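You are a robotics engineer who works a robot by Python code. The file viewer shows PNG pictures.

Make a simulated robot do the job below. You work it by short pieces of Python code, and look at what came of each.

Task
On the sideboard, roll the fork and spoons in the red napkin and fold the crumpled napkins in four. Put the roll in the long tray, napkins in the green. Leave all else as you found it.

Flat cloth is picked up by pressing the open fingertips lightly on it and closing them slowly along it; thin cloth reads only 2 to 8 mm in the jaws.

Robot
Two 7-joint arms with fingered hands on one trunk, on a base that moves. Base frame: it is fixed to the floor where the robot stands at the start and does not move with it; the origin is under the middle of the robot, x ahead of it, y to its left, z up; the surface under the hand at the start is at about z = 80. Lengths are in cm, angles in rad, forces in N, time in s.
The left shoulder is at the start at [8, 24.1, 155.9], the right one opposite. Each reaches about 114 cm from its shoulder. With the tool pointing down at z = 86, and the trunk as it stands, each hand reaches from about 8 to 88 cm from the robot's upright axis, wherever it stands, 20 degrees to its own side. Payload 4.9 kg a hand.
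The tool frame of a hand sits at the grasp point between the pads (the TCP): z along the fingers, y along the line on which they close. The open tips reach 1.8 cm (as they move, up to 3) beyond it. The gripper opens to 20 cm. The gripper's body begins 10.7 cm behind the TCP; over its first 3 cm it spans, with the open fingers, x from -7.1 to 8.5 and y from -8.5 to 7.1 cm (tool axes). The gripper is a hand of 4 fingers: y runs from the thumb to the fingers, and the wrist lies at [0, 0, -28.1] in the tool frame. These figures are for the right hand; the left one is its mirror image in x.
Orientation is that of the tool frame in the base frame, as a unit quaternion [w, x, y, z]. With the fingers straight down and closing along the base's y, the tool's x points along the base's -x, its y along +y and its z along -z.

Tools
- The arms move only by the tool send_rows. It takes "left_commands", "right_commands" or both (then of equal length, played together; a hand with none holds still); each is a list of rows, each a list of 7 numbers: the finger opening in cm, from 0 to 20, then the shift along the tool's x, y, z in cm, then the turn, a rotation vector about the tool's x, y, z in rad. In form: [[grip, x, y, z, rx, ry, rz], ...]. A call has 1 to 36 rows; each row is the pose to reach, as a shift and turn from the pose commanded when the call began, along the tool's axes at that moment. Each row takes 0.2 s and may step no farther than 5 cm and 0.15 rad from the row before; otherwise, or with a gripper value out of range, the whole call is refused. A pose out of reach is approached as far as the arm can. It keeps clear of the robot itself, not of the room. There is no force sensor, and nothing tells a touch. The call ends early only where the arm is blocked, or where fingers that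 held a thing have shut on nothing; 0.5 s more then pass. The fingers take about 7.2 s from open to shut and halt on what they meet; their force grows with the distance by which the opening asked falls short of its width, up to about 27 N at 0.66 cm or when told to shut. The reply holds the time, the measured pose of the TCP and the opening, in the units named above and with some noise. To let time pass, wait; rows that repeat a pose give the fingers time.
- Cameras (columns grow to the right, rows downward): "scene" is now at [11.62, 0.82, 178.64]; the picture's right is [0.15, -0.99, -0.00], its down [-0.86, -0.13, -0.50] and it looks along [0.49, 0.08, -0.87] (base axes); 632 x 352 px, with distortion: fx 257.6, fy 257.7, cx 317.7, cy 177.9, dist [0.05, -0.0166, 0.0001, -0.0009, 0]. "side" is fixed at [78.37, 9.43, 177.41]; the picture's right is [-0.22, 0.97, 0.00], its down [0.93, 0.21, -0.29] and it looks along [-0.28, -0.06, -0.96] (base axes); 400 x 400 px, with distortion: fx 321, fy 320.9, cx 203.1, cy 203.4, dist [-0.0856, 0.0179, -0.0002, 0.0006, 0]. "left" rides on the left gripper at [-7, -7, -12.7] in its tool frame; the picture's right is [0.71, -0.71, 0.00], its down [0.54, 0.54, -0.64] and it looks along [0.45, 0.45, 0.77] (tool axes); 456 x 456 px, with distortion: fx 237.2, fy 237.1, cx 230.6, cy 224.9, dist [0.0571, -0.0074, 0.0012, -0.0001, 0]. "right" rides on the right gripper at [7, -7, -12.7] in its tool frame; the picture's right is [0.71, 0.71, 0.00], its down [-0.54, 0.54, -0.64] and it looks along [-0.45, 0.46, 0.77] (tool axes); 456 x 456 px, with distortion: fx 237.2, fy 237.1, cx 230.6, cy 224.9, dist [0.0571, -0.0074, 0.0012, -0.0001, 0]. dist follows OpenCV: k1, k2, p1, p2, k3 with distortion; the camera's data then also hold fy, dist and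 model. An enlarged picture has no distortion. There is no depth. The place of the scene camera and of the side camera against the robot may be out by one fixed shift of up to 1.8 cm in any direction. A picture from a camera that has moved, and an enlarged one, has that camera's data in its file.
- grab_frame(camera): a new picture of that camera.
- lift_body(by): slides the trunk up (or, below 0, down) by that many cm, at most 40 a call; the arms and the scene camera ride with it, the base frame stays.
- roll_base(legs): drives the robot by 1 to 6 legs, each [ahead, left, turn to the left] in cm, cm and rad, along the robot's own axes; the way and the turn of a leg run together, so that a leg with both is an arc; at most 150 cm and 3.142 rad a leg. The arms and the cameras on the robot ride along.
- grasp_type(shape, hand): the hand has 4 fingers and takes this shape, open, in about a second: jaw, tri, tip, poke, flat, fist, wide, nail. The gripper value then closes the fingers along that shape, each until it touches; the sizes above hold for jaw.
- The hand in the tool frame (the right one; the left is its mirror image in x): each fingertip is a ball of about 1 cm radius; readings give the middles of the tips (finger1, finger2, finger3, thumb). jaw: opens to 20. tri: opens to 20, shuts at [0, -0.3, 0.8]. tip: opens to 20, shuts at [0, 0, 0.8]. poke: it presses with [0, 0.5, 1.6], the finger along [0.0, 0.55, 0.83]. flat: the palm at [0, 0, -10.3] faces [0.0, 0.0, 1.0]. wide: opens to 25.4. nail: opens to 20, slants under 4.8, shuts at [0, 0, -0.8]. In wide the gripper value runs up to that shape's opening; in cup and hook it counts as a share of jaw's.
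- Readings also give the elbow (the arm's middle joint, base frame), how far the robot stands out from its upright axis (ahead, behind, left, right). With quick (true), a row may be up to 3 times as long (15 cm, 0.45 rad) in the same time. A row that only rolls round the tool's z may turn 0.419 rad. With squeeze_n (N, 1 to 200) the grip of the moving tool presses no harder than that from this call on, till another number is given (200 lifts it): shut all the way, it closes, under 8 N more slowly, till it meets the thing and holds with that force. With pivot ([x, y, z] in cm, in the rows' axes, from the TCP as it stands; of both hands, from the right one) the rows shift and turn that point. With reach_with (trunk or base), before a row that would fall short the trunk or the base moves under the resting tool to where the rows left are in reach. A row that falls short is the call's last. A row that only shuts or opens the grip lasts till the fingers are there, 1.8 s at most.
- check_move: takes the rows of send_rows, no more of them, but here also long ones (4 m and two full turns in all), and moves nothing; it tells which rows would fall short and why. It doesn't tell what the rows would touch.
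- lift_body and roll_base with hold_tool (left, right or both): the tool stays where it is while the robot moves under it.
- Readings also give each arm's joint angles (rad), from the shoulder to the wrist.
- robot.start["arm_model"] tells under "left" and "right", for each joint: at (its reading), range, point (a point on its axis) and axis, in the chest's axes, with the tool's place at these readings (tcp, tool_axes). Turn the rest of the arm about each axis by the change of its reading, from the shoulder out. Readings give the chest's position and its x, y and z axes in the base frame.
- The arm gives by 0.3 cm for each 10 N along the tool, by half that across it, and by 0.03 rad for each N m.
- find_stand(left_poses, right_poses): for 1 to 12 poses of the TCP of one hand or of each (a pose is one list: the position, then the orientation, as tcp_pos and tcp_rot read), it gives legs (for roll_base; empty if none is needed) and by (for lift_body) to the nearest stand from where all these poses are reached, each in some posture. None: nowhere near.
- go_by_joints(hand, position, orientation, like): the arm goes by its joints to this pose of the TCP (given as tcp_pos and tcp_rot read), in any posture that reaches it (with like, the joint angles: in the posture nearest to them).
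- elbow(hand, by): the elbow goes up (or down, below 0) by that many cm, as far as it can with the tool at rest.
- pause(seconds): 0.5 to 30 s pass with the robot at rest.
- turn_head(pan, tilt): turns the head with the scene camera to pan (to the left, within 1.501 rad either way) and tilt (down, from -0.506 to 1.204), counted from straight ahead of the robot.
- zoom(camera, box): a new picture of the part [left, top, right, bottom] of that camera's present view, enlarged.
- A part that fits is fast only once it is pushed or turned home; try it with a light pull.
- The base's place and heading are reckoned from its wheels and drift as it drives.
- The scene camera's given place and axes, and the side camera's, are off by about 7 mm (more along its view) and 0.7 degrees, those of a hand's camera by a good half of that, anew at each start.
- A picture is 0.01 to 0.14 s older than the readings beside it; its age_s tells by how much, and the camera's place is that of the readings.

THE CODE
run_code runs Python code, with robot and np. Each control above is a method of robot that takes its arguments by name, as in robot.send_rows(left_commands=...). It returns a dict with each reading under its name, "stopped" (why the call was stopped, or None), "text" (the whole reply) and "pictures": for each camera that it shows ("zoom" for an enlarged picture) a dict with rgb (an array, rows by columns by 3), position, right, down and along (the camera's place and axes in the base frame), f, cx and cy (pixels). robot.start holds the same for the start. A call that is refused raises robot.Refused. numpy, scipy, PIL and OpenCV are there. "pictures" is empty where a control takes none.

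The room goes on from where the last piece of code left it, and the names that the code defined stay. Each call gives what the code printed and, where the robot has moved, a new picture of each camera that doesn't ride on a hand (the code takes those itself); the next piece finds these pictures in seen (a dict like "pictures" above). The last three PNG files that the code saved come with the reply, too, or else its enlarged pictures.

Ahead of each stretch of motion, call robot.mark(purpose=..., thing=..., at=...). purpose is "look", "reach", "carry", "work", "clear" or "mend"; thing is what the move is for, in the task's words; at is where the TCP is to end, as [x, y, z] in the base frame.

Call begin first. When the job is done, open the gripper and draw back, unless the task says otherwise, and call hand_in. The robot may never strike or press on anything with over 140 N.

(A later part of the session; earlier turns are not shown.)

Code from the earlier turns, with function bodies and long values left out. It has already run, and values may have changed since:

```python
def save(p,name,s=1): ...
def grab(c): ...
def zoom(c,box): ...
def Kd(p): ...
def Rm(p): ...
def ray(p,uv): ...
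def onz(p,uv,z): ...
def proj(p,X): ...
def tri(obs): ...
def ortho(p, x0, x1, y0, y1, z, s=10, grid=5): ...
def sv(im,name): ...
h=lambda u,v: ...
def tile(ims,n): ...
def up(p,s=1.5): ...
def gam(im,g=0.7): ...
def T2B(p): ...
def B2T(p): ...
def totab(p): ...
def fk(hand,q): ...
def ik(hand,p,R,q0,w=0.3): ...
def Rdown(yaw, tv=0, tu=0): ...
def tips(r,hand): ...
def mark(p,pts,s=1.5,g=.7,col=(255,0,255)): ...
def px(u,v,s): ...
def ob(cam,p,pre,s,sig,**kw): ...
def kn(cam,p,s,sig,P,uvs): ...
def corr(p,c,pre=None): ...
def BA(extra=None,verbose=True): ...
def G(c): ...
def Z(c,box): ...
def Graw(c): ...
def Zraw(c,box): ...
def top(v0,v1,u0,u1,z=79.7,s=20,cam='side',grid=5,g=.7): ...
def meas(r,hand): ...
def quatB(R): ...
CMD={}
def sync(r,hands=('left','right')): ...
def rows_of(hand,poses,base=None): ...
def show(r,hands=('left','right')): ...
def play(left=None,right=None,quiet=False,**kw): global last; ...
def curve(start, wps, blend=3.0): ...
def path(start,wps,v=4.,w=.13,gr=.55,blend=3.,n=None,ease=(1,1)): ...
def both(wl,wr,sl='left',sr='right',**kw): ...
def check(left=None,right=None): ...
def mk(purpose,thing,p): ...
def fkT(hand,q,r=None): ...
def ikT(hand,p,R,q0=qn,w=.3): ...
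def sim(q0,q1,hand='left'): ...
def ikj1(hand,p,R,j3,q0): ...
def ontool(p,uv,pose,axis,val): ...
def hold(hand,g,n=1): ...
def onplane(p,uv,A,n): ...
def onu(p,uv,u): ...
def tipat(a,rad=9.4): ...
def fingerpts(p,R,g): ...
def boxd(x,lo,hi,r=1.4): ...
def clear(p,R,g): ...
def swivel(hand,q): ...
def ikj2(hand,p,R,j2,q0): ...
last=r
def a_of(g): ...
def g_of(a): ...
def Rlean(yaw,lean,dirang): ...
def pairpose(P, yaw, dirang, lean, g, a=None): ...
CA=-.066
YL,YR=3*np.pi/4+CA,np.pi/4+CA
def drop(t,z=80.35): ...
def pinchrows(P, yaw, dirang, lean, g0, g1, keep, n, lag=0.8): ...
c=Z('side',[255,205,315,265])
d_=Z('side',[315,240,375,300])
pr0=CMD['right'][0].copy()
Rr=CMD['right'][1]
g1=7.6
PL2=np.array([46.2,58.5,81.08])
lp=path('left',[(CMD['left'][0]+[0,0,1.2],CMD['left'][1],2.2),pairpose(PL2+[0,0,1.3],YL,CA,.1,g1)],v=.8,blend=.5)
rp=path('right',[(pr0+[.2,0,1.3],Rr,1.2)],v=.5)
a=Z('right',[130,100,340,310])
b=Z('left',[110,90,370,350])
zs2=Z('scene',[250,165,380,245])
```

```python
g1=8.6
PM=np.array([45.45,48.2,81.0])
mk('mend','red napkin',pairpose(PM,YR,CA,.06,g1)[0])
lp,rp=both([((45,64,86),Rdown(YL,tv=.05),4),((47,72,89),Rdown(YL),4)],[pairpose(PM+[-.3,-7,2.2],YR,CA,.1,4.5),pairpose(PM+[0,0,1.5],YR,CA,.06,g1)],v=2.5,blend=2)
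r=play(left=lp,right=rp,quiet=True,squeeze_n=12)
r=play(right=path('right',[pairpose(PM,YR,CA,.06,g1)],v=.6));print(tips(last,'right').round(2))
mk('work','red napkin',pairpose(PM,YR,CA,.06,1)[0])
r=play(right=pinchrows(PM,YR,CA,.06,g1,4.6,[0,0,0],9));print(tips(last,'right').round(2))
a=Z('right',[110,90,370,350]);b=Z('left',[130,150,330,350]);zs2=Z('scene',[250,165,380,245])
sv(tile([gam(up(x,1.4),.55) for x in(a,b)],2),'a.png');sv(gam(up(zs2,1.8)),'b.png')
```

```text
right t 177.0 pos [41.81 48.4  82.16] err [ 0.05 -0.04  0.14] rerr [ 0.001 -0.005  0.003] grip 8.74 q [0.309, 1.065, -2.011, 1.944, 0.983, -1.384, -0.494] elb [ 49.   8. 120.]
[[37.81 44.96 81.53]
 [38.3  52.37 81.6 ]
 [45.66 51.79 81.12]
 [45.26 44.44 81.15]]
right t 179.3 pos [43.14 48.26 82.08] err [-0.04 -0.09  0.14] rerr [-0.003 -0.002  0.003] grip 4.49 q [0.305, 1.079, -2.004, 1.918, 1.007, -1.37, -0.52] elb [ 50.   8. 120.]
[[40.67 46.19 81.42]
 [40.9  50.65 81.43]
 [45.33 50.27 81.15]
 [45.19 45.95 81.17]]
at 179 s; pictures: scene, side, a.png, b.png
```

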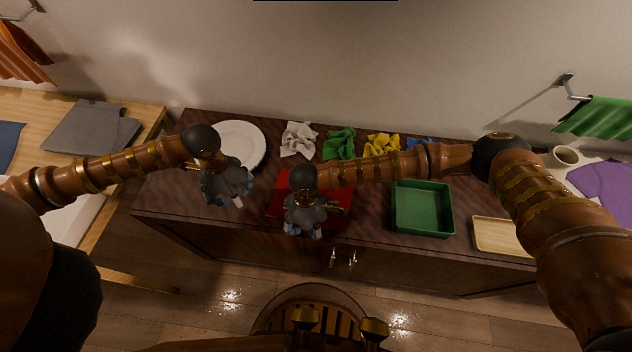

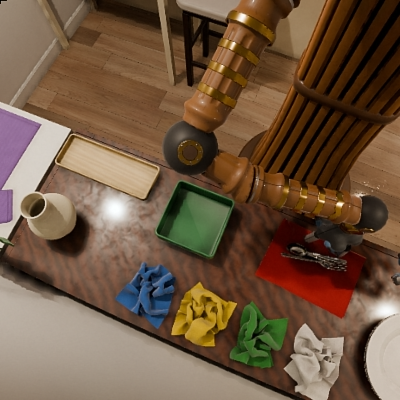

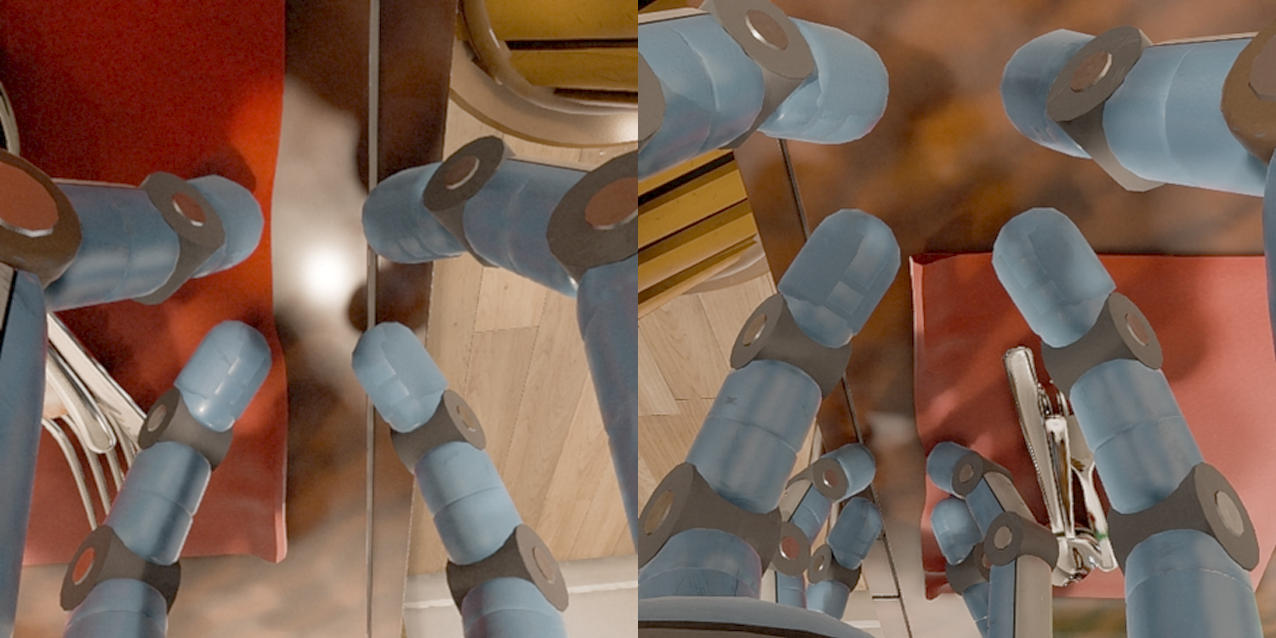

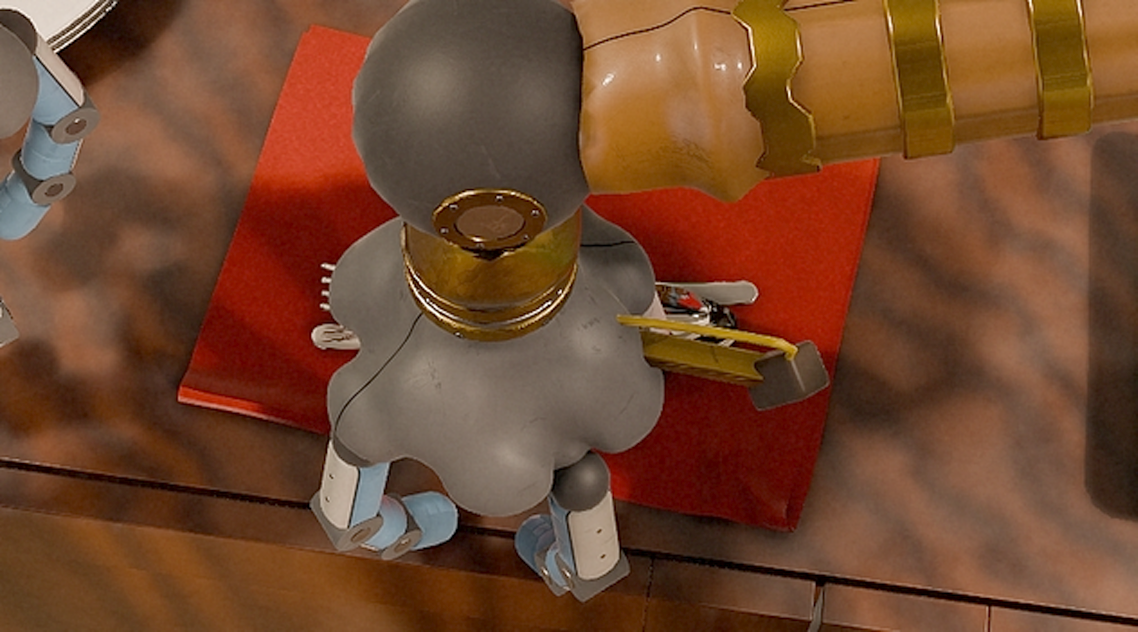

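```python
im=top(36,92,-5,75,s=12)
sv(im,'a.png')
print(CMD)
```

```text
{'left': [array([47., 72., 89.]), array([[ 6.58932088e-01, -7.52202435e-01,  1.04378184e-18],
       [-7.52202435e-01, -6.58932088e-01,  2.30199094e-18],
       [-1.04378184e-18, -2.30199094e-18, -1.00000000e+00]]), 4.0], 'right': [array([43.17368461, 48.35045534, 81.93848359]), array([[-0.75093279, -0.65766245, -0.05983345],
       [-0.65901601,  0.75211852,  0.00395475],
       [ 0.04240096,  0.04240096, -0.99820054]]), 4.6]}
at 179 s; pictures: a.png
```

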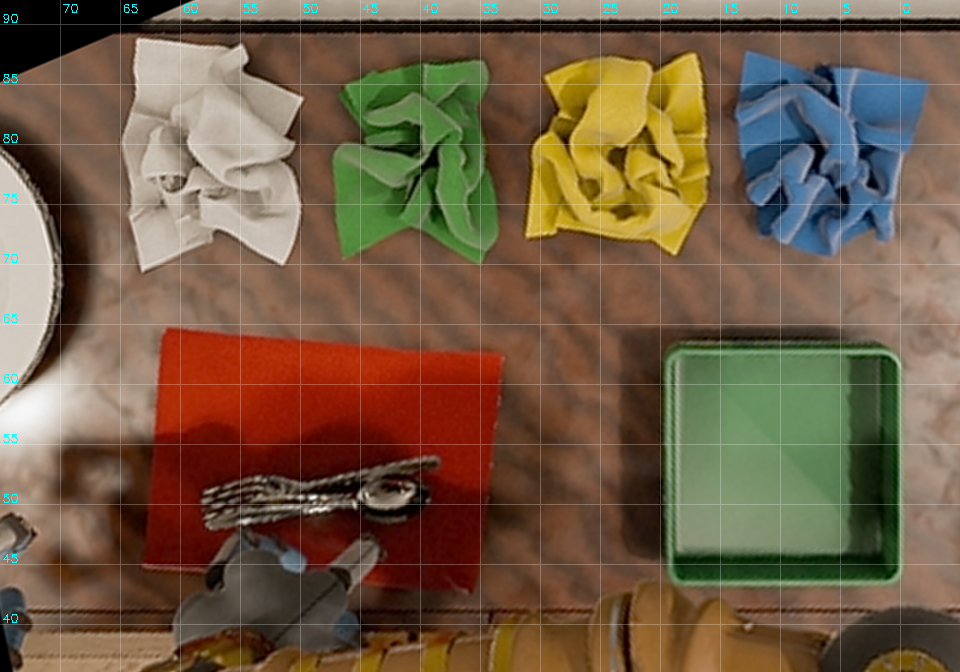

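```python
r=G('right');l=G('left');s=G('scene')
sv(gam(up(r,2),.7),'a.png');sv(gam(up(l,2),.7),'b.png');sv(gam(up(s,2),.7),'c.png')
print(tips(last,'right'))
print(last['text'])
```

```text
[[40.67399706 46.18555143 81.41973995]
 [40.90146471 50.64906193 81.43124958]
 [45.33235905 50.26831163 81.15303276]
 [45.1935206  45.94804073 81.16656873]]
time_s: 179.3
left_tcp_pos: [58.46, 63.07, 88.98]
left_tcp_rot: [0.002, 0.873, -0.488, -0.001]
left_grip_width: 4.17
left_shape: jaw
left_fingertips: [[-3.01, 0.1, 0.8], [0.08, 3.01, 0.8], [2.92, -0.02, 0.9], [0.03, -3.08, 0.82]]
left_joint angles: [1.445, 1.134, -2.066, 2.264, 0.925, -1.51, -1.471]
left_elbow: [37.3, 98.5, 122.3]
right_tcp_pos: [50.64, 40.32, 82.08]
right_tcp_rot: [-0.026, -0.273, 0.962, 0.013]
right_grip_width: 4.49
right_shape: jaw
right_fingertips: [[3.19, 0.04, 0.8], [0.07, 3.24, 0.78], [-3.01, 0.02, 0.8], [-0.05, -3.13, 0.79]]
right_joint angles: [0.305, 1.079, -2.004, 1.918, 1.007, -1.37, -0.52]
right_elbow: [50.2, -0.3, 120.3]
right joints allow a turn about the tool's z of: [4.363, -2.793]
trunk travel left (down, up): [-44.8, 39.2]
robot x, y, heading: [10.49, 38.91, -0.169]
stands out: [55.0, 30.0, 72.0, 39.0]
chest position: [10.83, 39.27, 142.99]
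chest axes: [[0.9858, -0.1676, -0.0031], [0.1676, 0.9858, -0.0016], [0.0034, 0.0011, 1.0]]
head pan, tilt: [0.148, 1.045]
at 179 s; pictures: a.png, b.png, c.png
```

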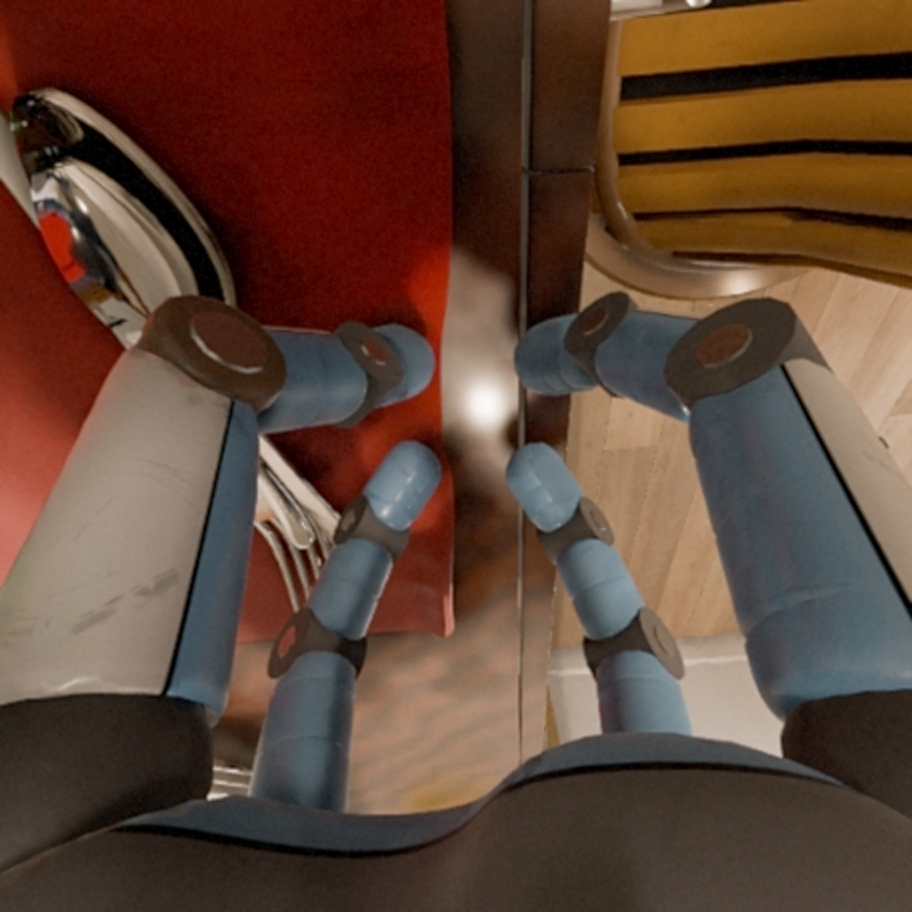

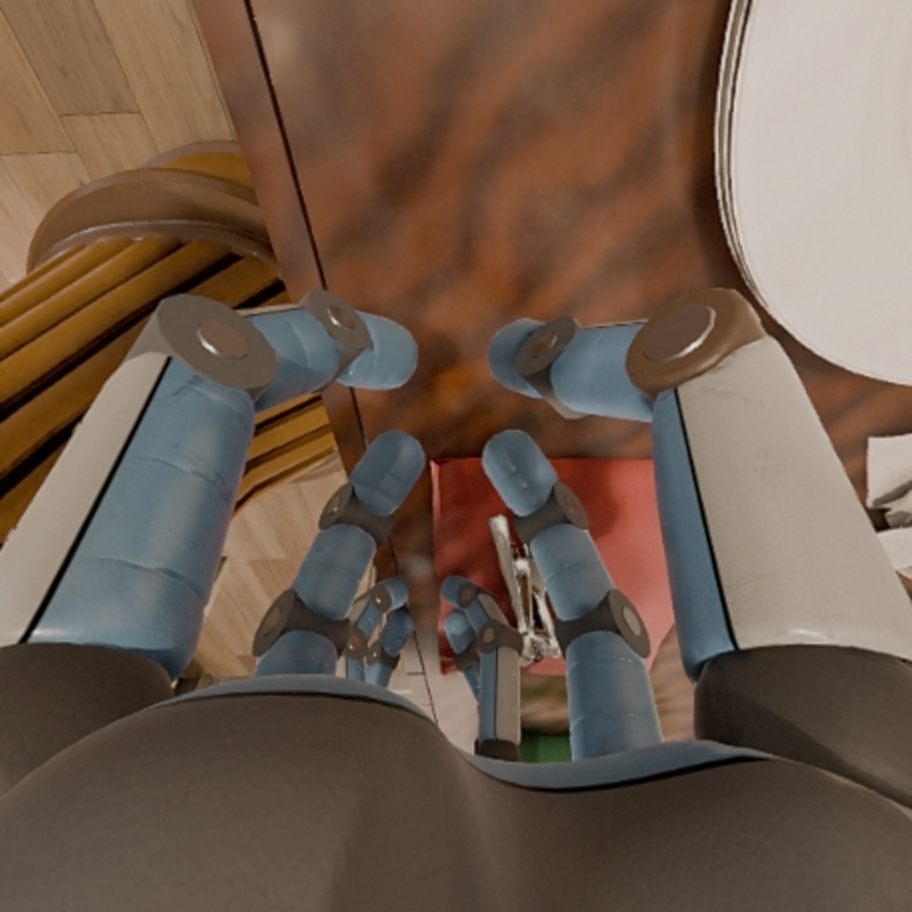

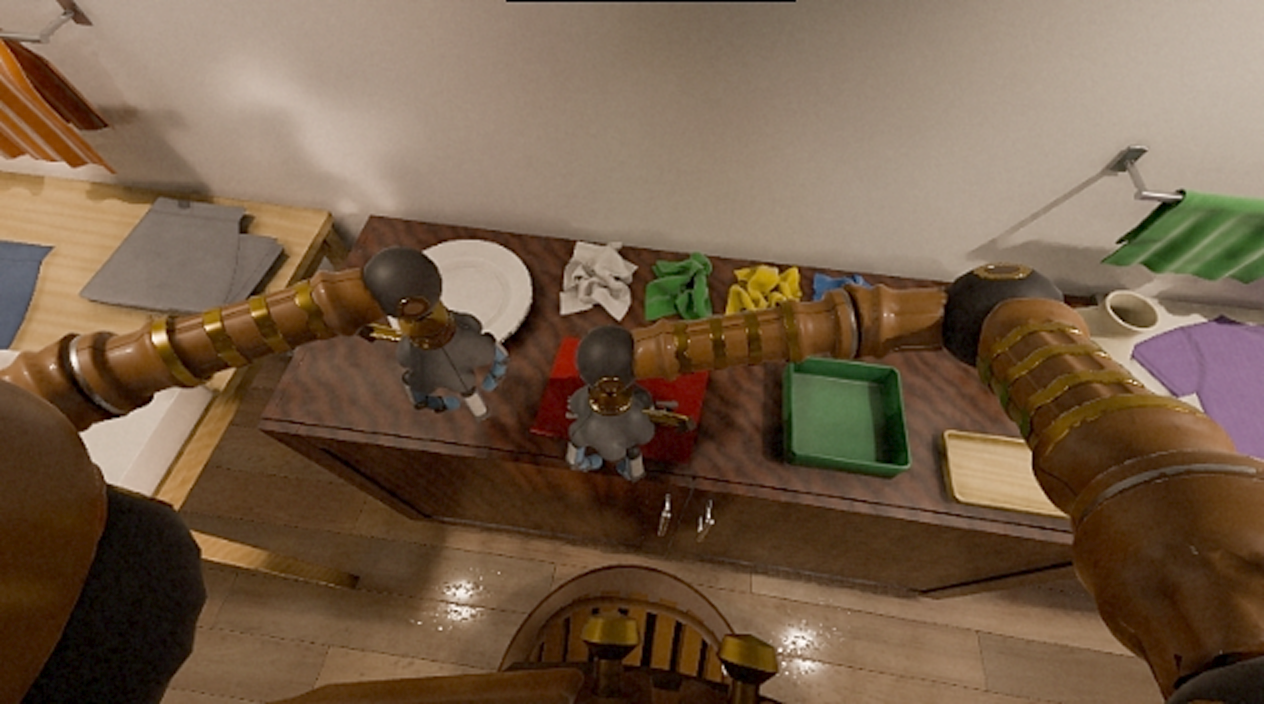

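```python
a=Z('right',[170,140,280,250]);b=Z('right',[190,280,250,340]);c=Z('left',[200,215,340,355]);d=Z('right',[190,0,260,70])
sv(gam(np.asarray(a['rgb']),.6),'a.png');sv(gam(np.asarray(b['rgb']),.6),'b.png');sv(gam(np.asarray(c['rgb']),.6),'c.png')
print(a['rgb'].shape,b['rgb'].shape,c['rgb'].shape)
```

```text
(456, 456, 3) (456, 456, 3) (456, 456, 3)
at 179 s; pictures: a.png, b.png, c.png
```

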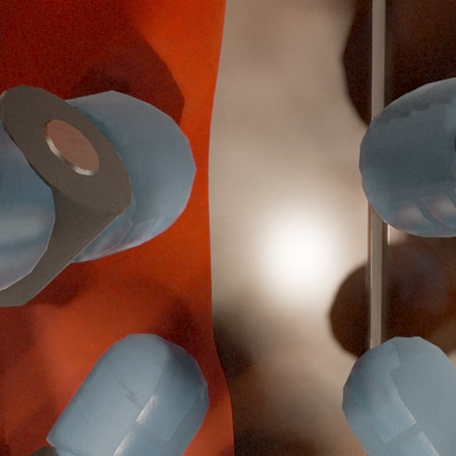

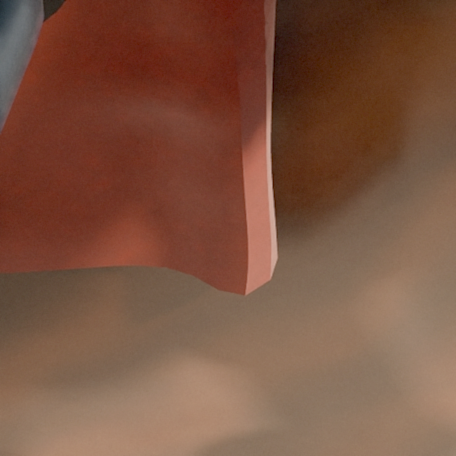

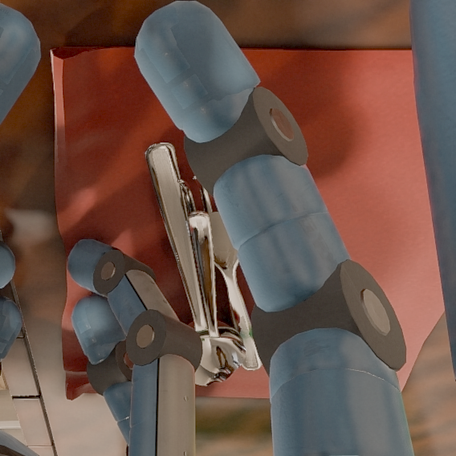

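```python
print('left corner front',onz(b,(277,262),80.4),'top',onz(b,(246,293),80.8))
print('left corner by left cam',onz(c,(52,52),80.6), 'right corner',onz(c,(67,398),80.4))
print('tri left corner top',tri([(b,(246,293)),(c,(63,58))]))
for uv in [(225,10),(210,200),(232,440)]: print('hem',onz(a,uv,80.3))
for uv in [(54,150),(58,230),(66,300),(64,370)]: print('hem L',onz(c,uv,80.4))
for uv in [(100,46),(250,48),(400,50)]: print('side L',onz(c,uv,80.4))
print('spoon end',onz(c,(160,146),81))
im=top(38,68,30,68,z=80.4,s=26)
sv(im,'a.png')
```

```text
left corner front [44.77694571 62.87803808 80.4       ] top [45.24808502 62.93834013 80.8       ]
left corner by left cam [44.67164678 63.0699378  80.6       ] right corner [42.60559643 35.14623512 80.4       ]
tri left corner top (array([45.16, 62.94, 80.81]), [0.09, 0.09])
hem [43.38136917 43.85888836 80.3       ]
hem [43.89477844 46.96836668 80.3       ]
hem [43.98361149 52.52008706 80.3       ]
hem L [44.15339532 57.49529377 80.4       ]
hem L [43.76284057 51.98418956 80.4       ]
hem L [43.56943405 46.02473251 80.4       ]
hem L [42.76026769 38.64245331 80.4       ]
side L [46.41569287 63.07759708 80.4       ]
side L [51.85771745 62.64904887 80.4       ]
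side L [57.31044234 62.21965803 80.4       ]
spoon end [48.48636134 58.17045523 81.        ]
at 179 s; pictures: a.png
```

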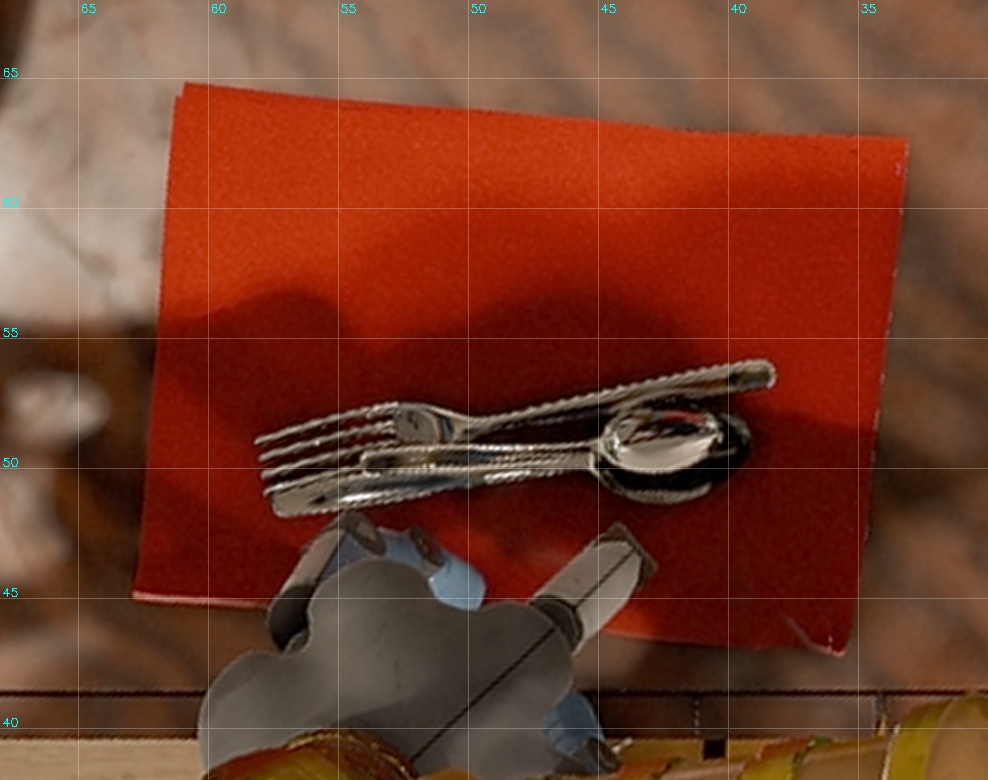

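```python
def pinchspec(far,near,hand,lean=.07,z=81.12):
    far=np.array(far,float);near=np.array(near,float);d=far-near;span=np.linalg.norm(d);ang=np.arctan2(d[1],d[0])
    yaw=(3*np.pi/4 if hand=='left' else np.pi/4)+ang
    dirang=ang+(-np.pi/2 if hand=='left' else np.pi/2)
    return dict(P=np.r_[(far+near)/2,z],yaw=yaw,dirang=dirang,lean=lean,g=g_of(span/2),keep=np.r_[d/span,0])
SL=pinchspec((49.4,60.9),(43.4,60.6),'left');SR=pinchspec((48.2,36.6),(41.5,37.6),'right')
pl=pairpose(SL['P'],SL['yaw'],SL['dirang'],SL['lean'],SL['g']);pr=pairpose(SR['P'],SR['yaw'],SR['dirang'],SR['lean'],SR['g'])
print(pl[0],pl[2],pr[0],pr[2],clear(*pr))
c0=CMD['right']
wr=[(c0[0]+[0,-.5,3.2],c0[1],4.8),(pr[0]+[-.8,.5,3.4],pr[1],pr[2]),(pr[0]+[0,0,1],pr[1],pr[2]),pr]
wl=[(pl[0]+[0,2,4.5],pl[1],pl[2]-.5),(pl[0]+[0,0,2.5],pl[1],pl[2]),(pl[0]+[0,0,1],pl[1],pl[2]),pl]
L,R_=both(wl,wr,v=[3,3,2,.5],blend=1.5)
mk('reach','red napkin',pr[0])
play(left=L,right=R_)
print(tips(last,'left').round(2));print(tips(last,'right').round(2))
sv(tile([gam(up(G('left'),1.5),.7),gam(up(G('right'),1.5),.7)]),'a.png')
```

```text
[46.25316157 63.68676853 82.12813146] 6.495881355103778 [44.35948439 33.81354541 82.15494477] 7.580187889597994 [np.float64(6.15), np.float64(32.75), np.float64(80.12)]
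left t 182.2 pos [46.27 63.67 82.15] err [ 0.02 -0.02  0.02] rerr [ 0.003 -0.004 -0.001] grip 6.63 q [1.274, 0.96, -2.161, 2.175, 0.714, -1.585, -1.194] elb [ 25.  97. 115.]
right t 182.2 pos [44.36 33.75 82.22] err [ 0.01 -0.06  0.07] rerr [ 0.007 -0.002  0.002] grip 7.49 q [0.602, 1.176, -2.18, 2.105, 0.915, -1.368, -0.494] elb [ 47.  -4. 124.]
[[43.07 66.49 81.52]
 [43.45 60.62 81.18]
 [49.37 60.97 81.24]
 [49.13 66.8  81.58]]
[[40.52 30.83 81.57]
 [41.41 37.55 81.23]
 [48.15 36.57 81.21]
 [47.24 29.84 81.56]]
Traceback (most recent call last):
  File "code89", line 16, in <module>
    sv(tile([gam(up(G('left'),1.5),.7),gam(up(G('right'),1.5),.7)]),'a.png')
       ~~~~^^^^^^^^^^^^^^^^^^^^^^^^^^^^^^^^^^^^^^^^^^^^^^^^^^^^^^^^
TypeError: tile() missing 1 required positional argument: 'n'
at 182 s; pictures: scene, side
```

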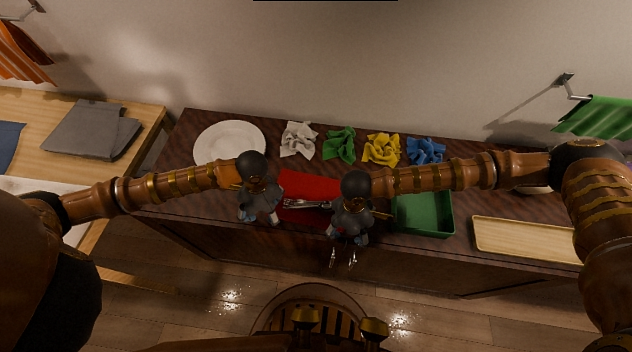

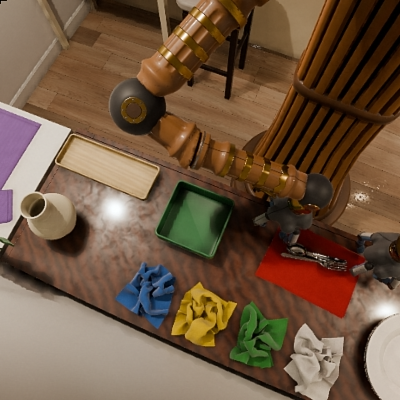

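```python
def hands(box=(110,90,350,330),name='a.png',s=1.6,g=.65):
    global hl,hr
    hl=Z('left',list(box));hr=Z('right',list(box))
    sv(np.hstack([gam(up(hl,s),g),gam(up(hr,s),g)]),name)
hands()
```

```text
at 182 s; pictures: a.png
```

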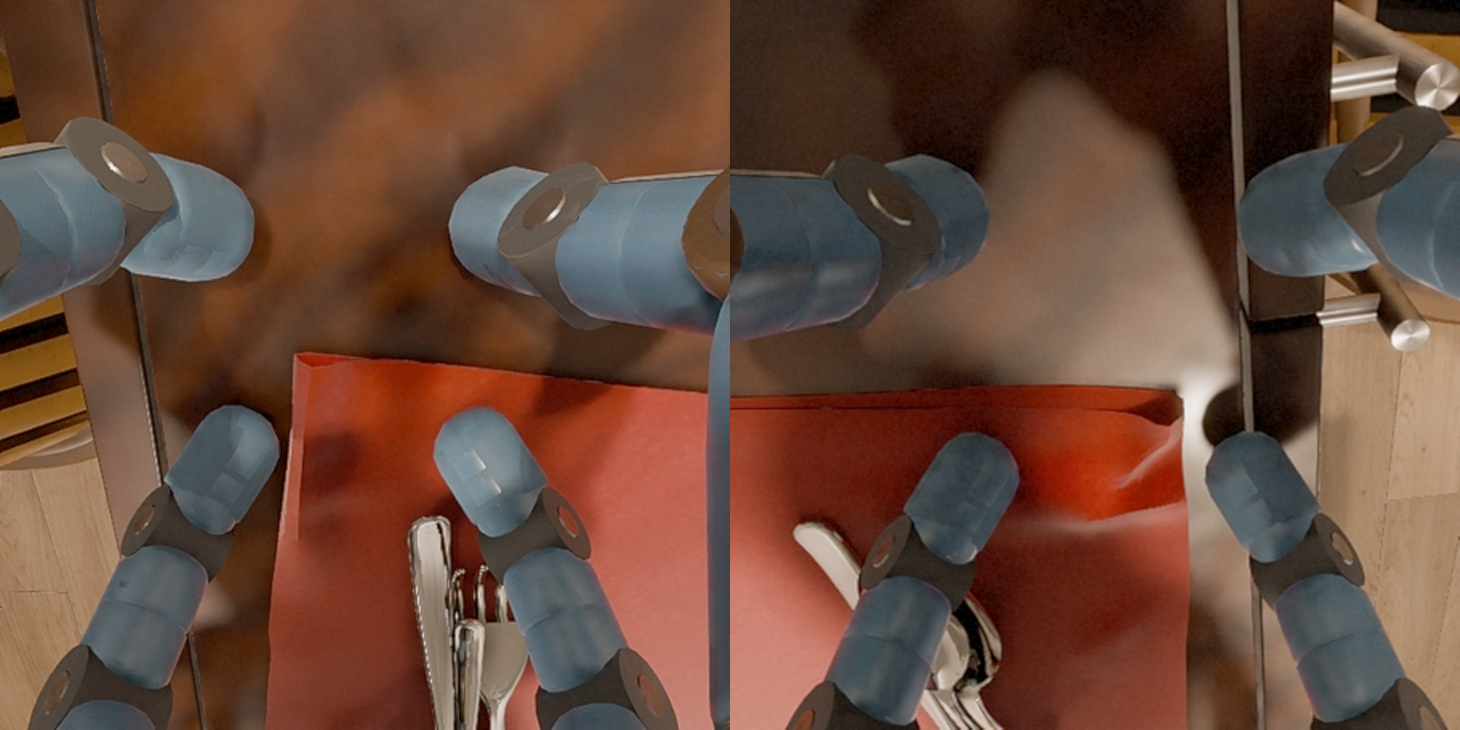

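```python
SL['P'][2]=81.09
def prow(S,g0,g1,n):
    out=[]
    for k in range(1,n+1):
        g=g0+(g1-g0)*k/n
        out.append(pairpose(S['P']+S['keep']*(a_of(S['g'])-a_of(g)),S['yaw'],S['dirang'],S['lean'],g))
    return out
mk('reach','red napkin',prow(SR,SR['g'],2.6,1)[0][0])
play(left=prow(SL,SL['g'],2.6,12),right=prow(SR,SR['g'],2.6,12))
print(tips(last,'left').round(2));print(tips(last,'right').round(2))
hands()
```

```text
left t 185.1 pos [47.72 62.42 82.  ] err [ 0.02  0.03 -0.  ] rerr [ 0.002  0.001 -0.   ] grip 2.85 q [1.232, 0.93, -2.119, 2.138, 0.721, -1.604, -1.201] elb [ 26.  96. 114.]
right t 185.1 pos [46.38 35.19 82.  ] err [ 0.02 -0.1  -0.03] rerr [0.004 0.001 0.002] grip 2.73 q [0.564, 1.171, -2.14, 2.044, 0.949, -1.365, -0.525] elb [ 48.  -2. 124.]
[[46.28 63.74 81.47]
 [46.36 60.95 81.3 ]
 [49.21 61.07 81.3 ]
 [49.14 64.12 81.41]]
[[44.96 34.04 81.45]
 [45.32 36.6  81.32]
 [47.81 36.22 81.34]
 [47.6  33.6  81.51]]
at 186 s; pictures: scene, side, a.png
```

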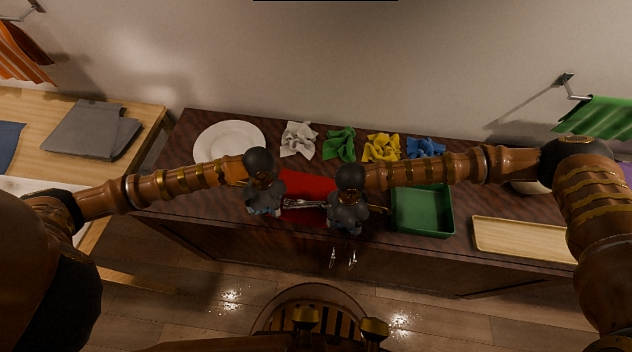

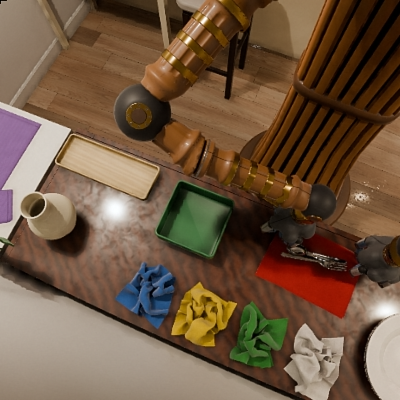

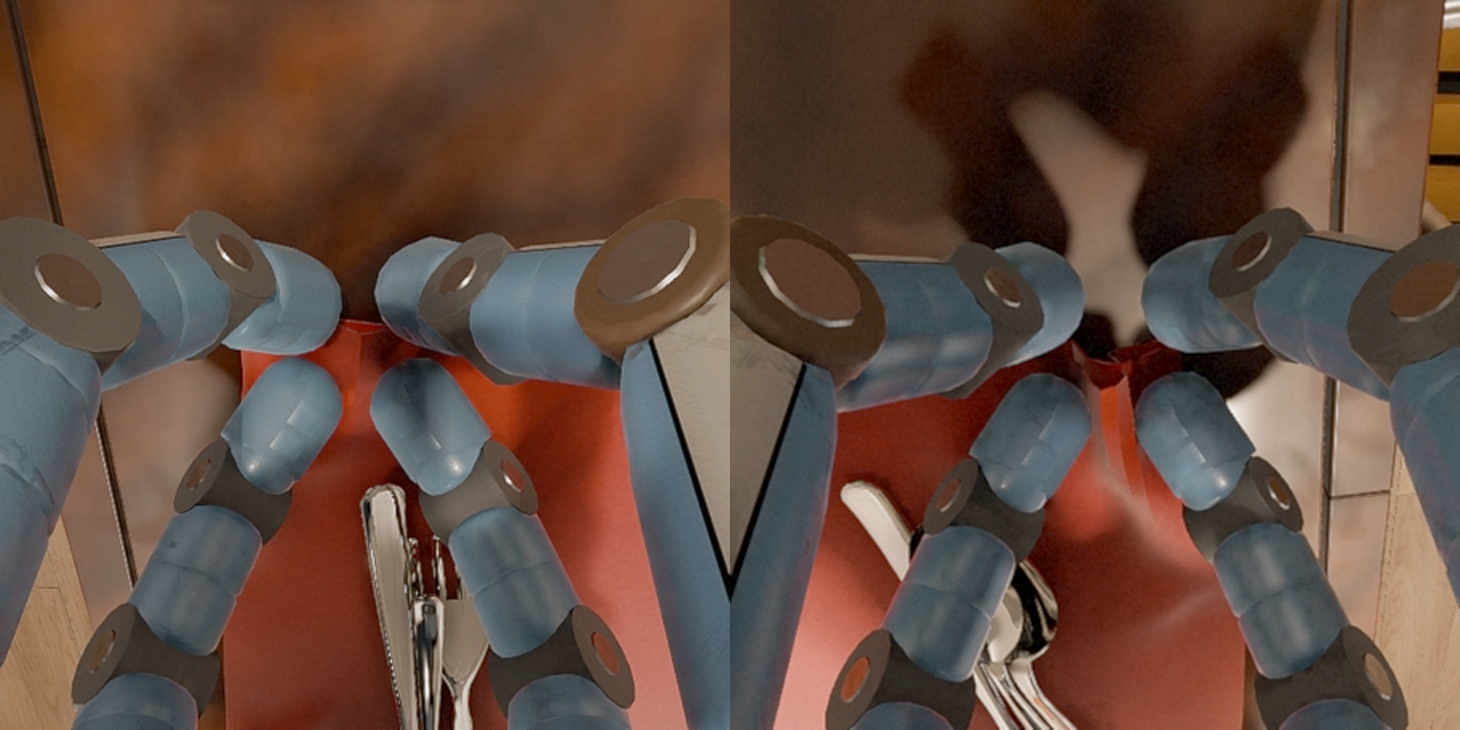

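```python
print(last['left_fingertips'],last['right_fingertips'])
hands((180,165,280,265),'a.png',s=1.6,g=.5)
sv(top(38,68,30,68,z=80.4,s=26),'b.png')
s=Z('scene',[240,170,380,240]);sv(gam(up(s,2),.6),'c.png')
```

```text
[[-1.93, 0.02, 0.63], [0.01, 2.03, 0.6], [2.04, 0.03, 0.6], [-0.06, -2.18, 0.71]] [[1.8, -0.05, 0.64], [-0.02, 1.79, 0.6], [-1.79, 0.0, 0.58], [-0.05, -1.98, 0.58]]
at 186 s; pictures: a.png, b.png, c.png
```

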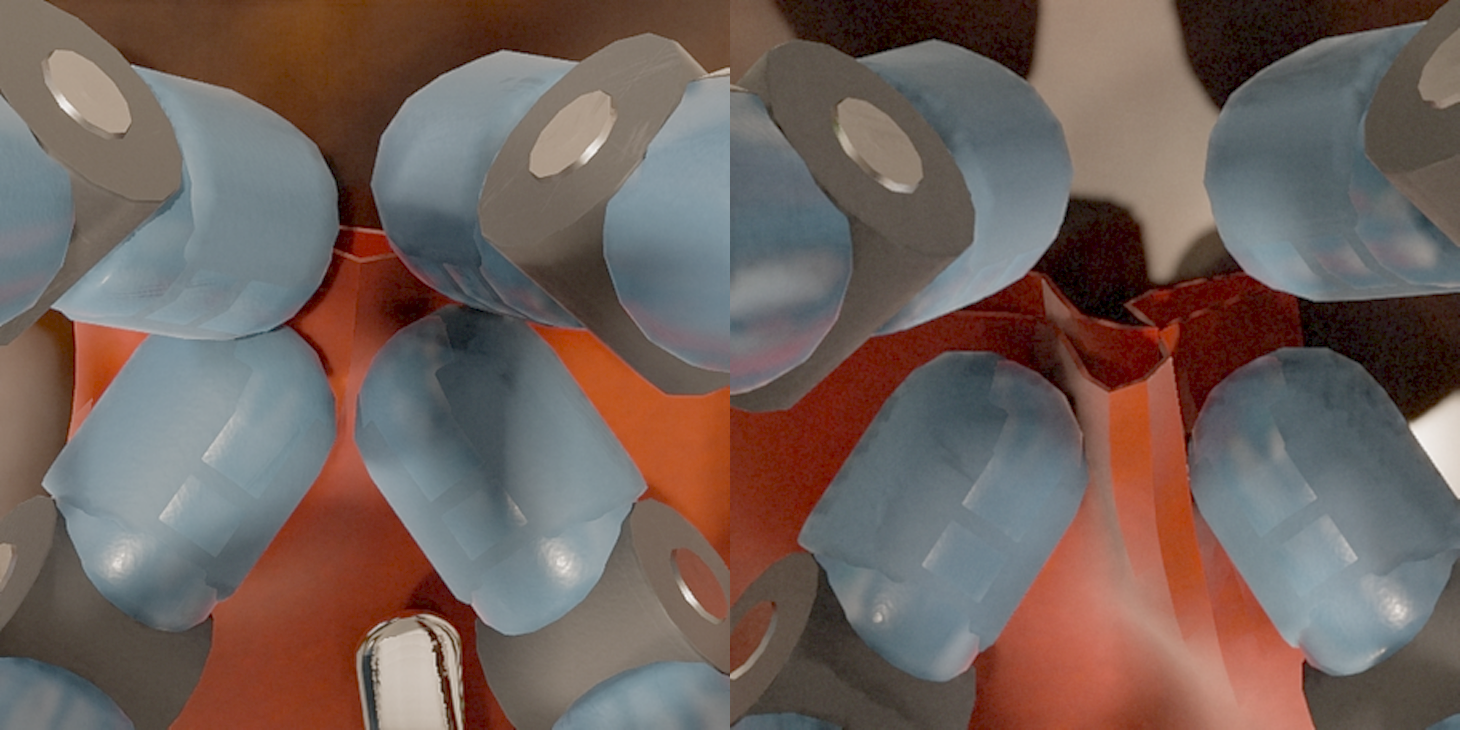

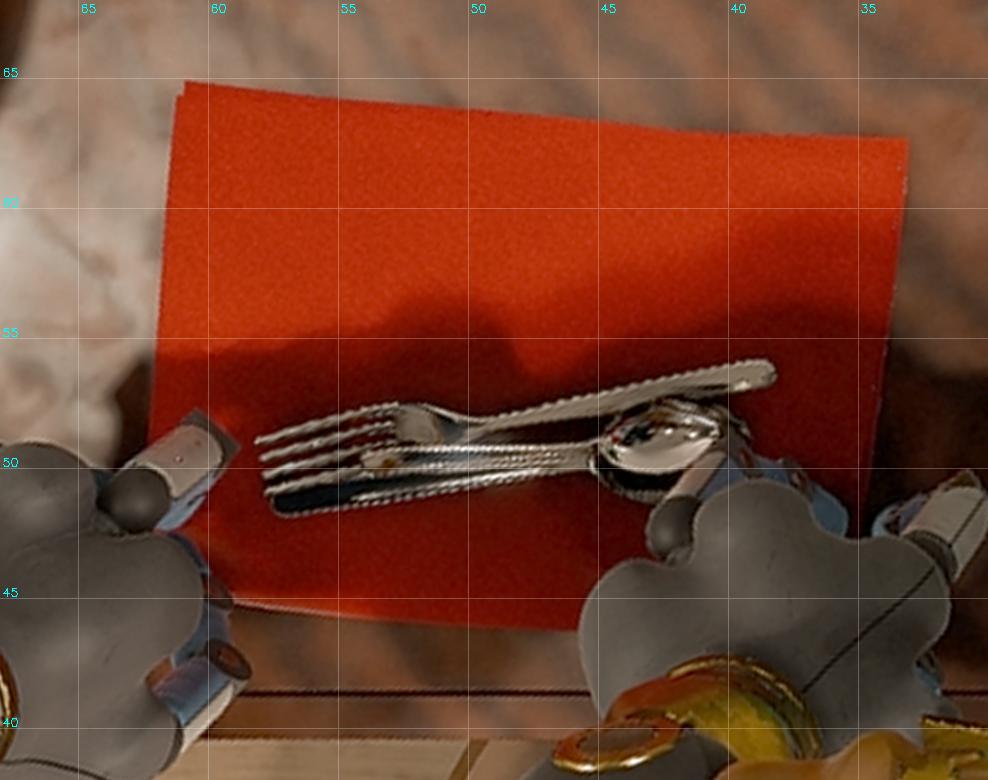

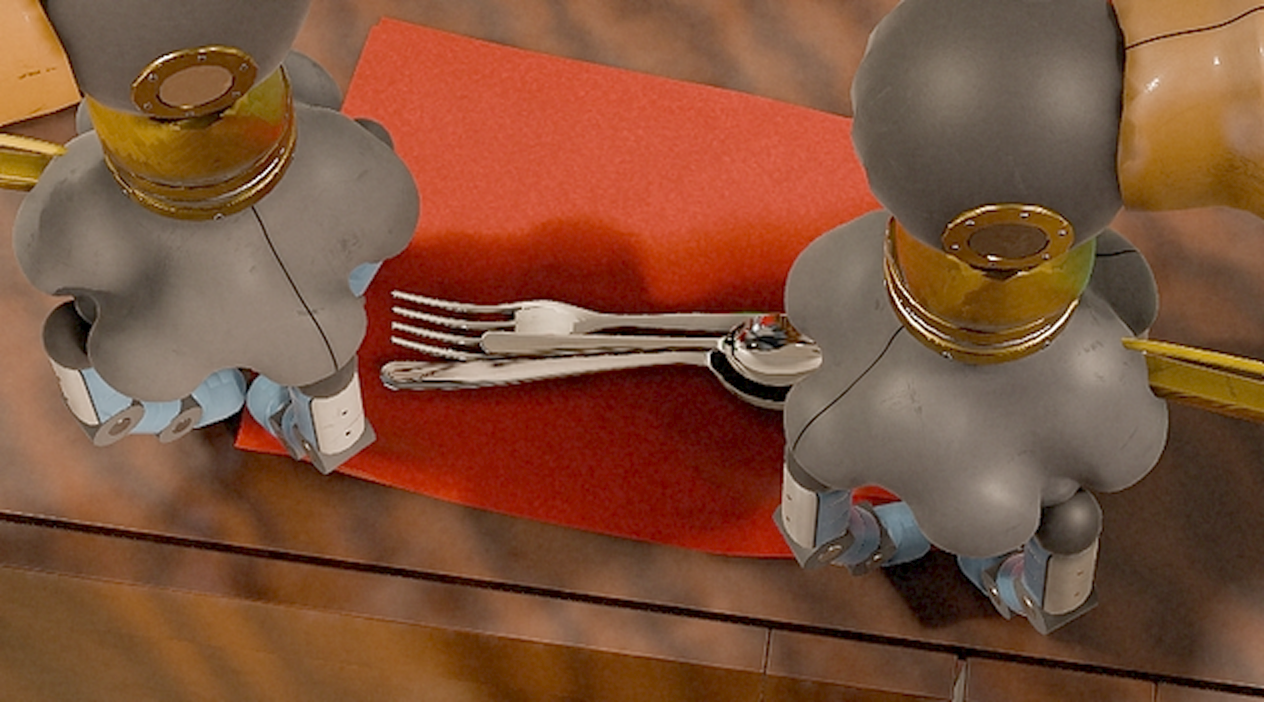

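```python
def prow2(S,gs,dz):
    out=[]
    for g,d in zip(gs,dz):
        ge=max(g,1.2)
        p=pairpose(S['P']+S['keep']*(a_of(S['g'])-a_of(ge))+[0,0,d],S['yaw'],S['dirang'],S['lean'],ge)
        out.append((p[0],p[1],g))
    return out
Rr=prow2(SR,[2.4,2.0,1.6,1.2,.8,.4,0,0,0],[-.2,-.27,-.3,-.32,-.34,-.36,-.38,-.38,-.38])
SL=pinchspec((49.9,61.2),(43.4,60.9),'left',z=81.0)
pl=pairpose(SL['P'],SL['yaw'],SL['dirang'],SL['lean'],SL['g'])
c0=CMD['left']
L=path('left',[(c0[0]+[0,0,1.1],c0[1],2.9),(pl[0]+[0,0,1.3],pl[1],pl[2]),pl],v=[1,1,.5],blend=.6)
mk('mend','red napkin',pl[0])
play(left=L,right=Rr)
print(tips(last,'left').round(2));print(tips(last,'right').round(2));print(last['left_fingertips'],last['right_fingertips'])
hands((160,145,300,285),'a.png',s=1.6,g=.5)
```

```text
left t 188.7 pos [46.53 64.23 82.16] err [ 0.03 -0.    0.13] rerr [-0.002 -0.005  0.003] grip 7.25 q [1.286, 0.963, -2.157, 2.169, 0.719, -1.576, -1.211] elb [ 25.  97. 116.]
right t 188.7 pos [46.92 35.65 81.72] err [-0.   -0.06  0.1 ] rerr [0.004 0.001 0.004] grip 1.44 q [0.552, 1.166, -2.133, 2.023, 0.955, -1.361, -0.536] elb [ 48.  -2. 123.]
[[43.15 67.42 81.67]
 [43.48 60.9  81.05]
 [49.99 61.25 81.14]
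 [49.61 67.65 81.61]]
[[46.06 34.99 81.2 ]
 [46.01 36.44 81.15]
 [47.94 36.19 81.16]
 [47.49 34.85 81.27]]
[[-4.62, -0.06, 0.7], [0.02, 4.57, 0.88], [4.61, -0.07, 0.82], [0.02, -4.57, 0.79]] [[1.06, 0.01, 0.57], [0.23, 1.2, 0.53], [-1.17, -0.15, 0.51], [0.0, -0.96, 0.5]]
at 189 s; pictures: scene, side, a.png
```

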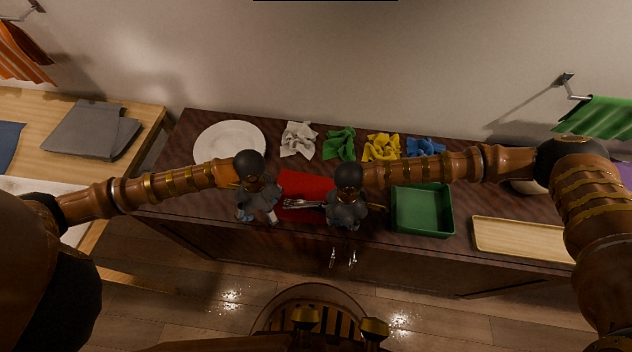

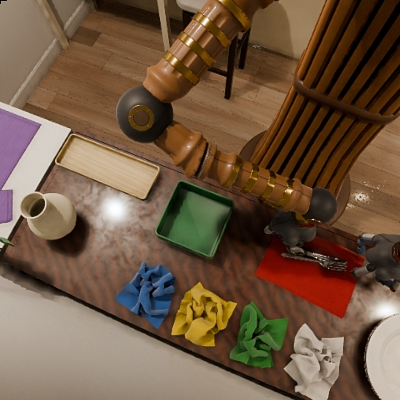

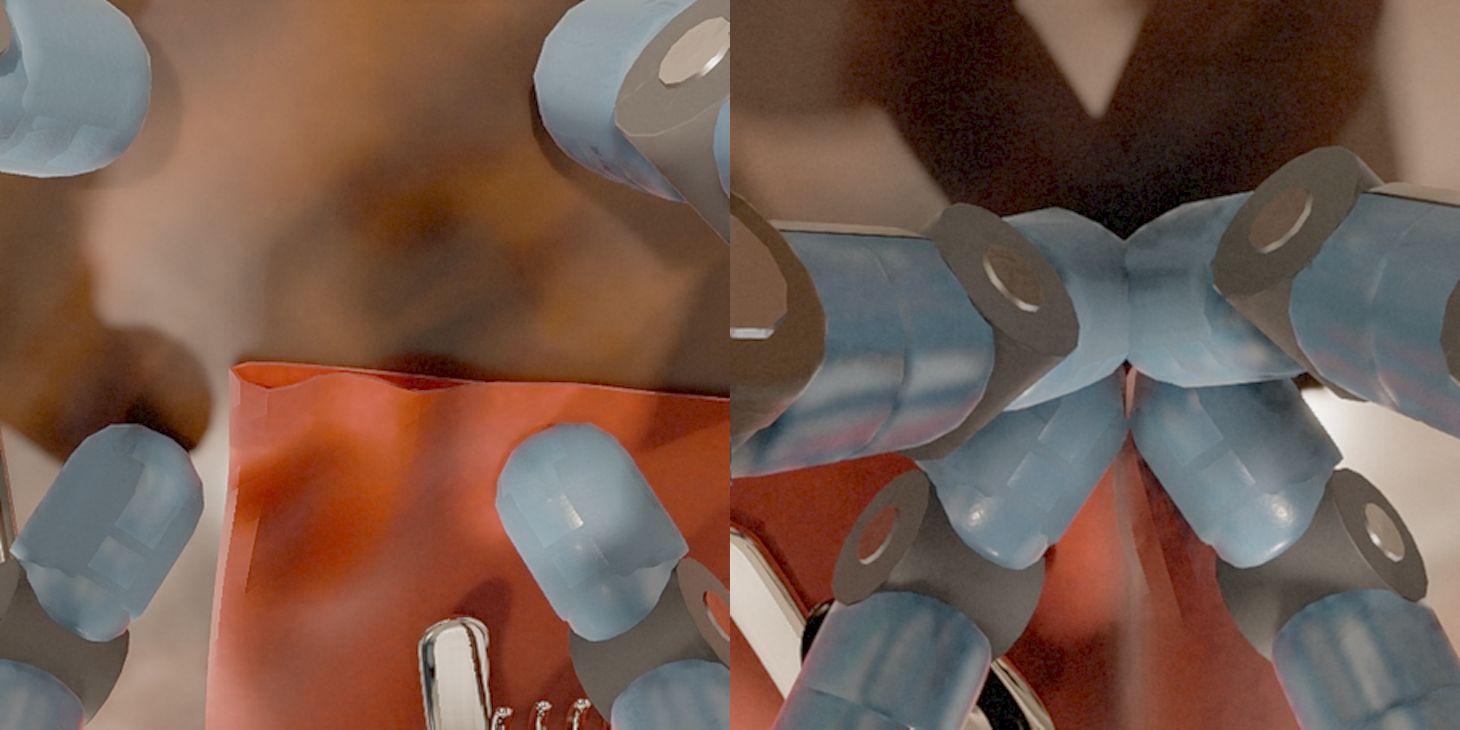

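```python
gs=np.linspace(SL['g'],2.8,13)[1:]
L=prow2(SL,gs,np.interp(range(12),[0,3,11],[0,-.12,-.22]))
mk('reach','red napkin',L[-1][0])
play(left=L)
print(tips(last,'left').round(2));print(last['left_fingertips'],last['right_fingertips'])
hands((160,145,300,285),'a.png',s=1.6,g=.5)
```

```text
left t 192.2 pos [48.12 62.78 81.91] err [-0.01  0.02  0.21] rerr [-0.    -0.001  0.003] grip 3.24 q [1.229, 0.941, -2.115, 2.128, 0.731, -1.588, -1.208] elb [ 27.  96. 115.]
[[46.5  64.37 81.29]
 [46.46 61.11 81.25]
 [49.84 61.24 81.22]
 [49.73 64.6  81.37]]
[[-2.23, -0.06, 0.73], [-0.08, 2.38, 0.55], [2.34, 0.01, 0.58], [0.0, -2.4, 0.66]] [[1.06, 0.01, 0.57], [0.23, 1.2, 0.53], [-1.17, -0.15, 0.51], [0.0, -0.96, 0.5]]
at 192 s; pictures: scene, side, a.png
```

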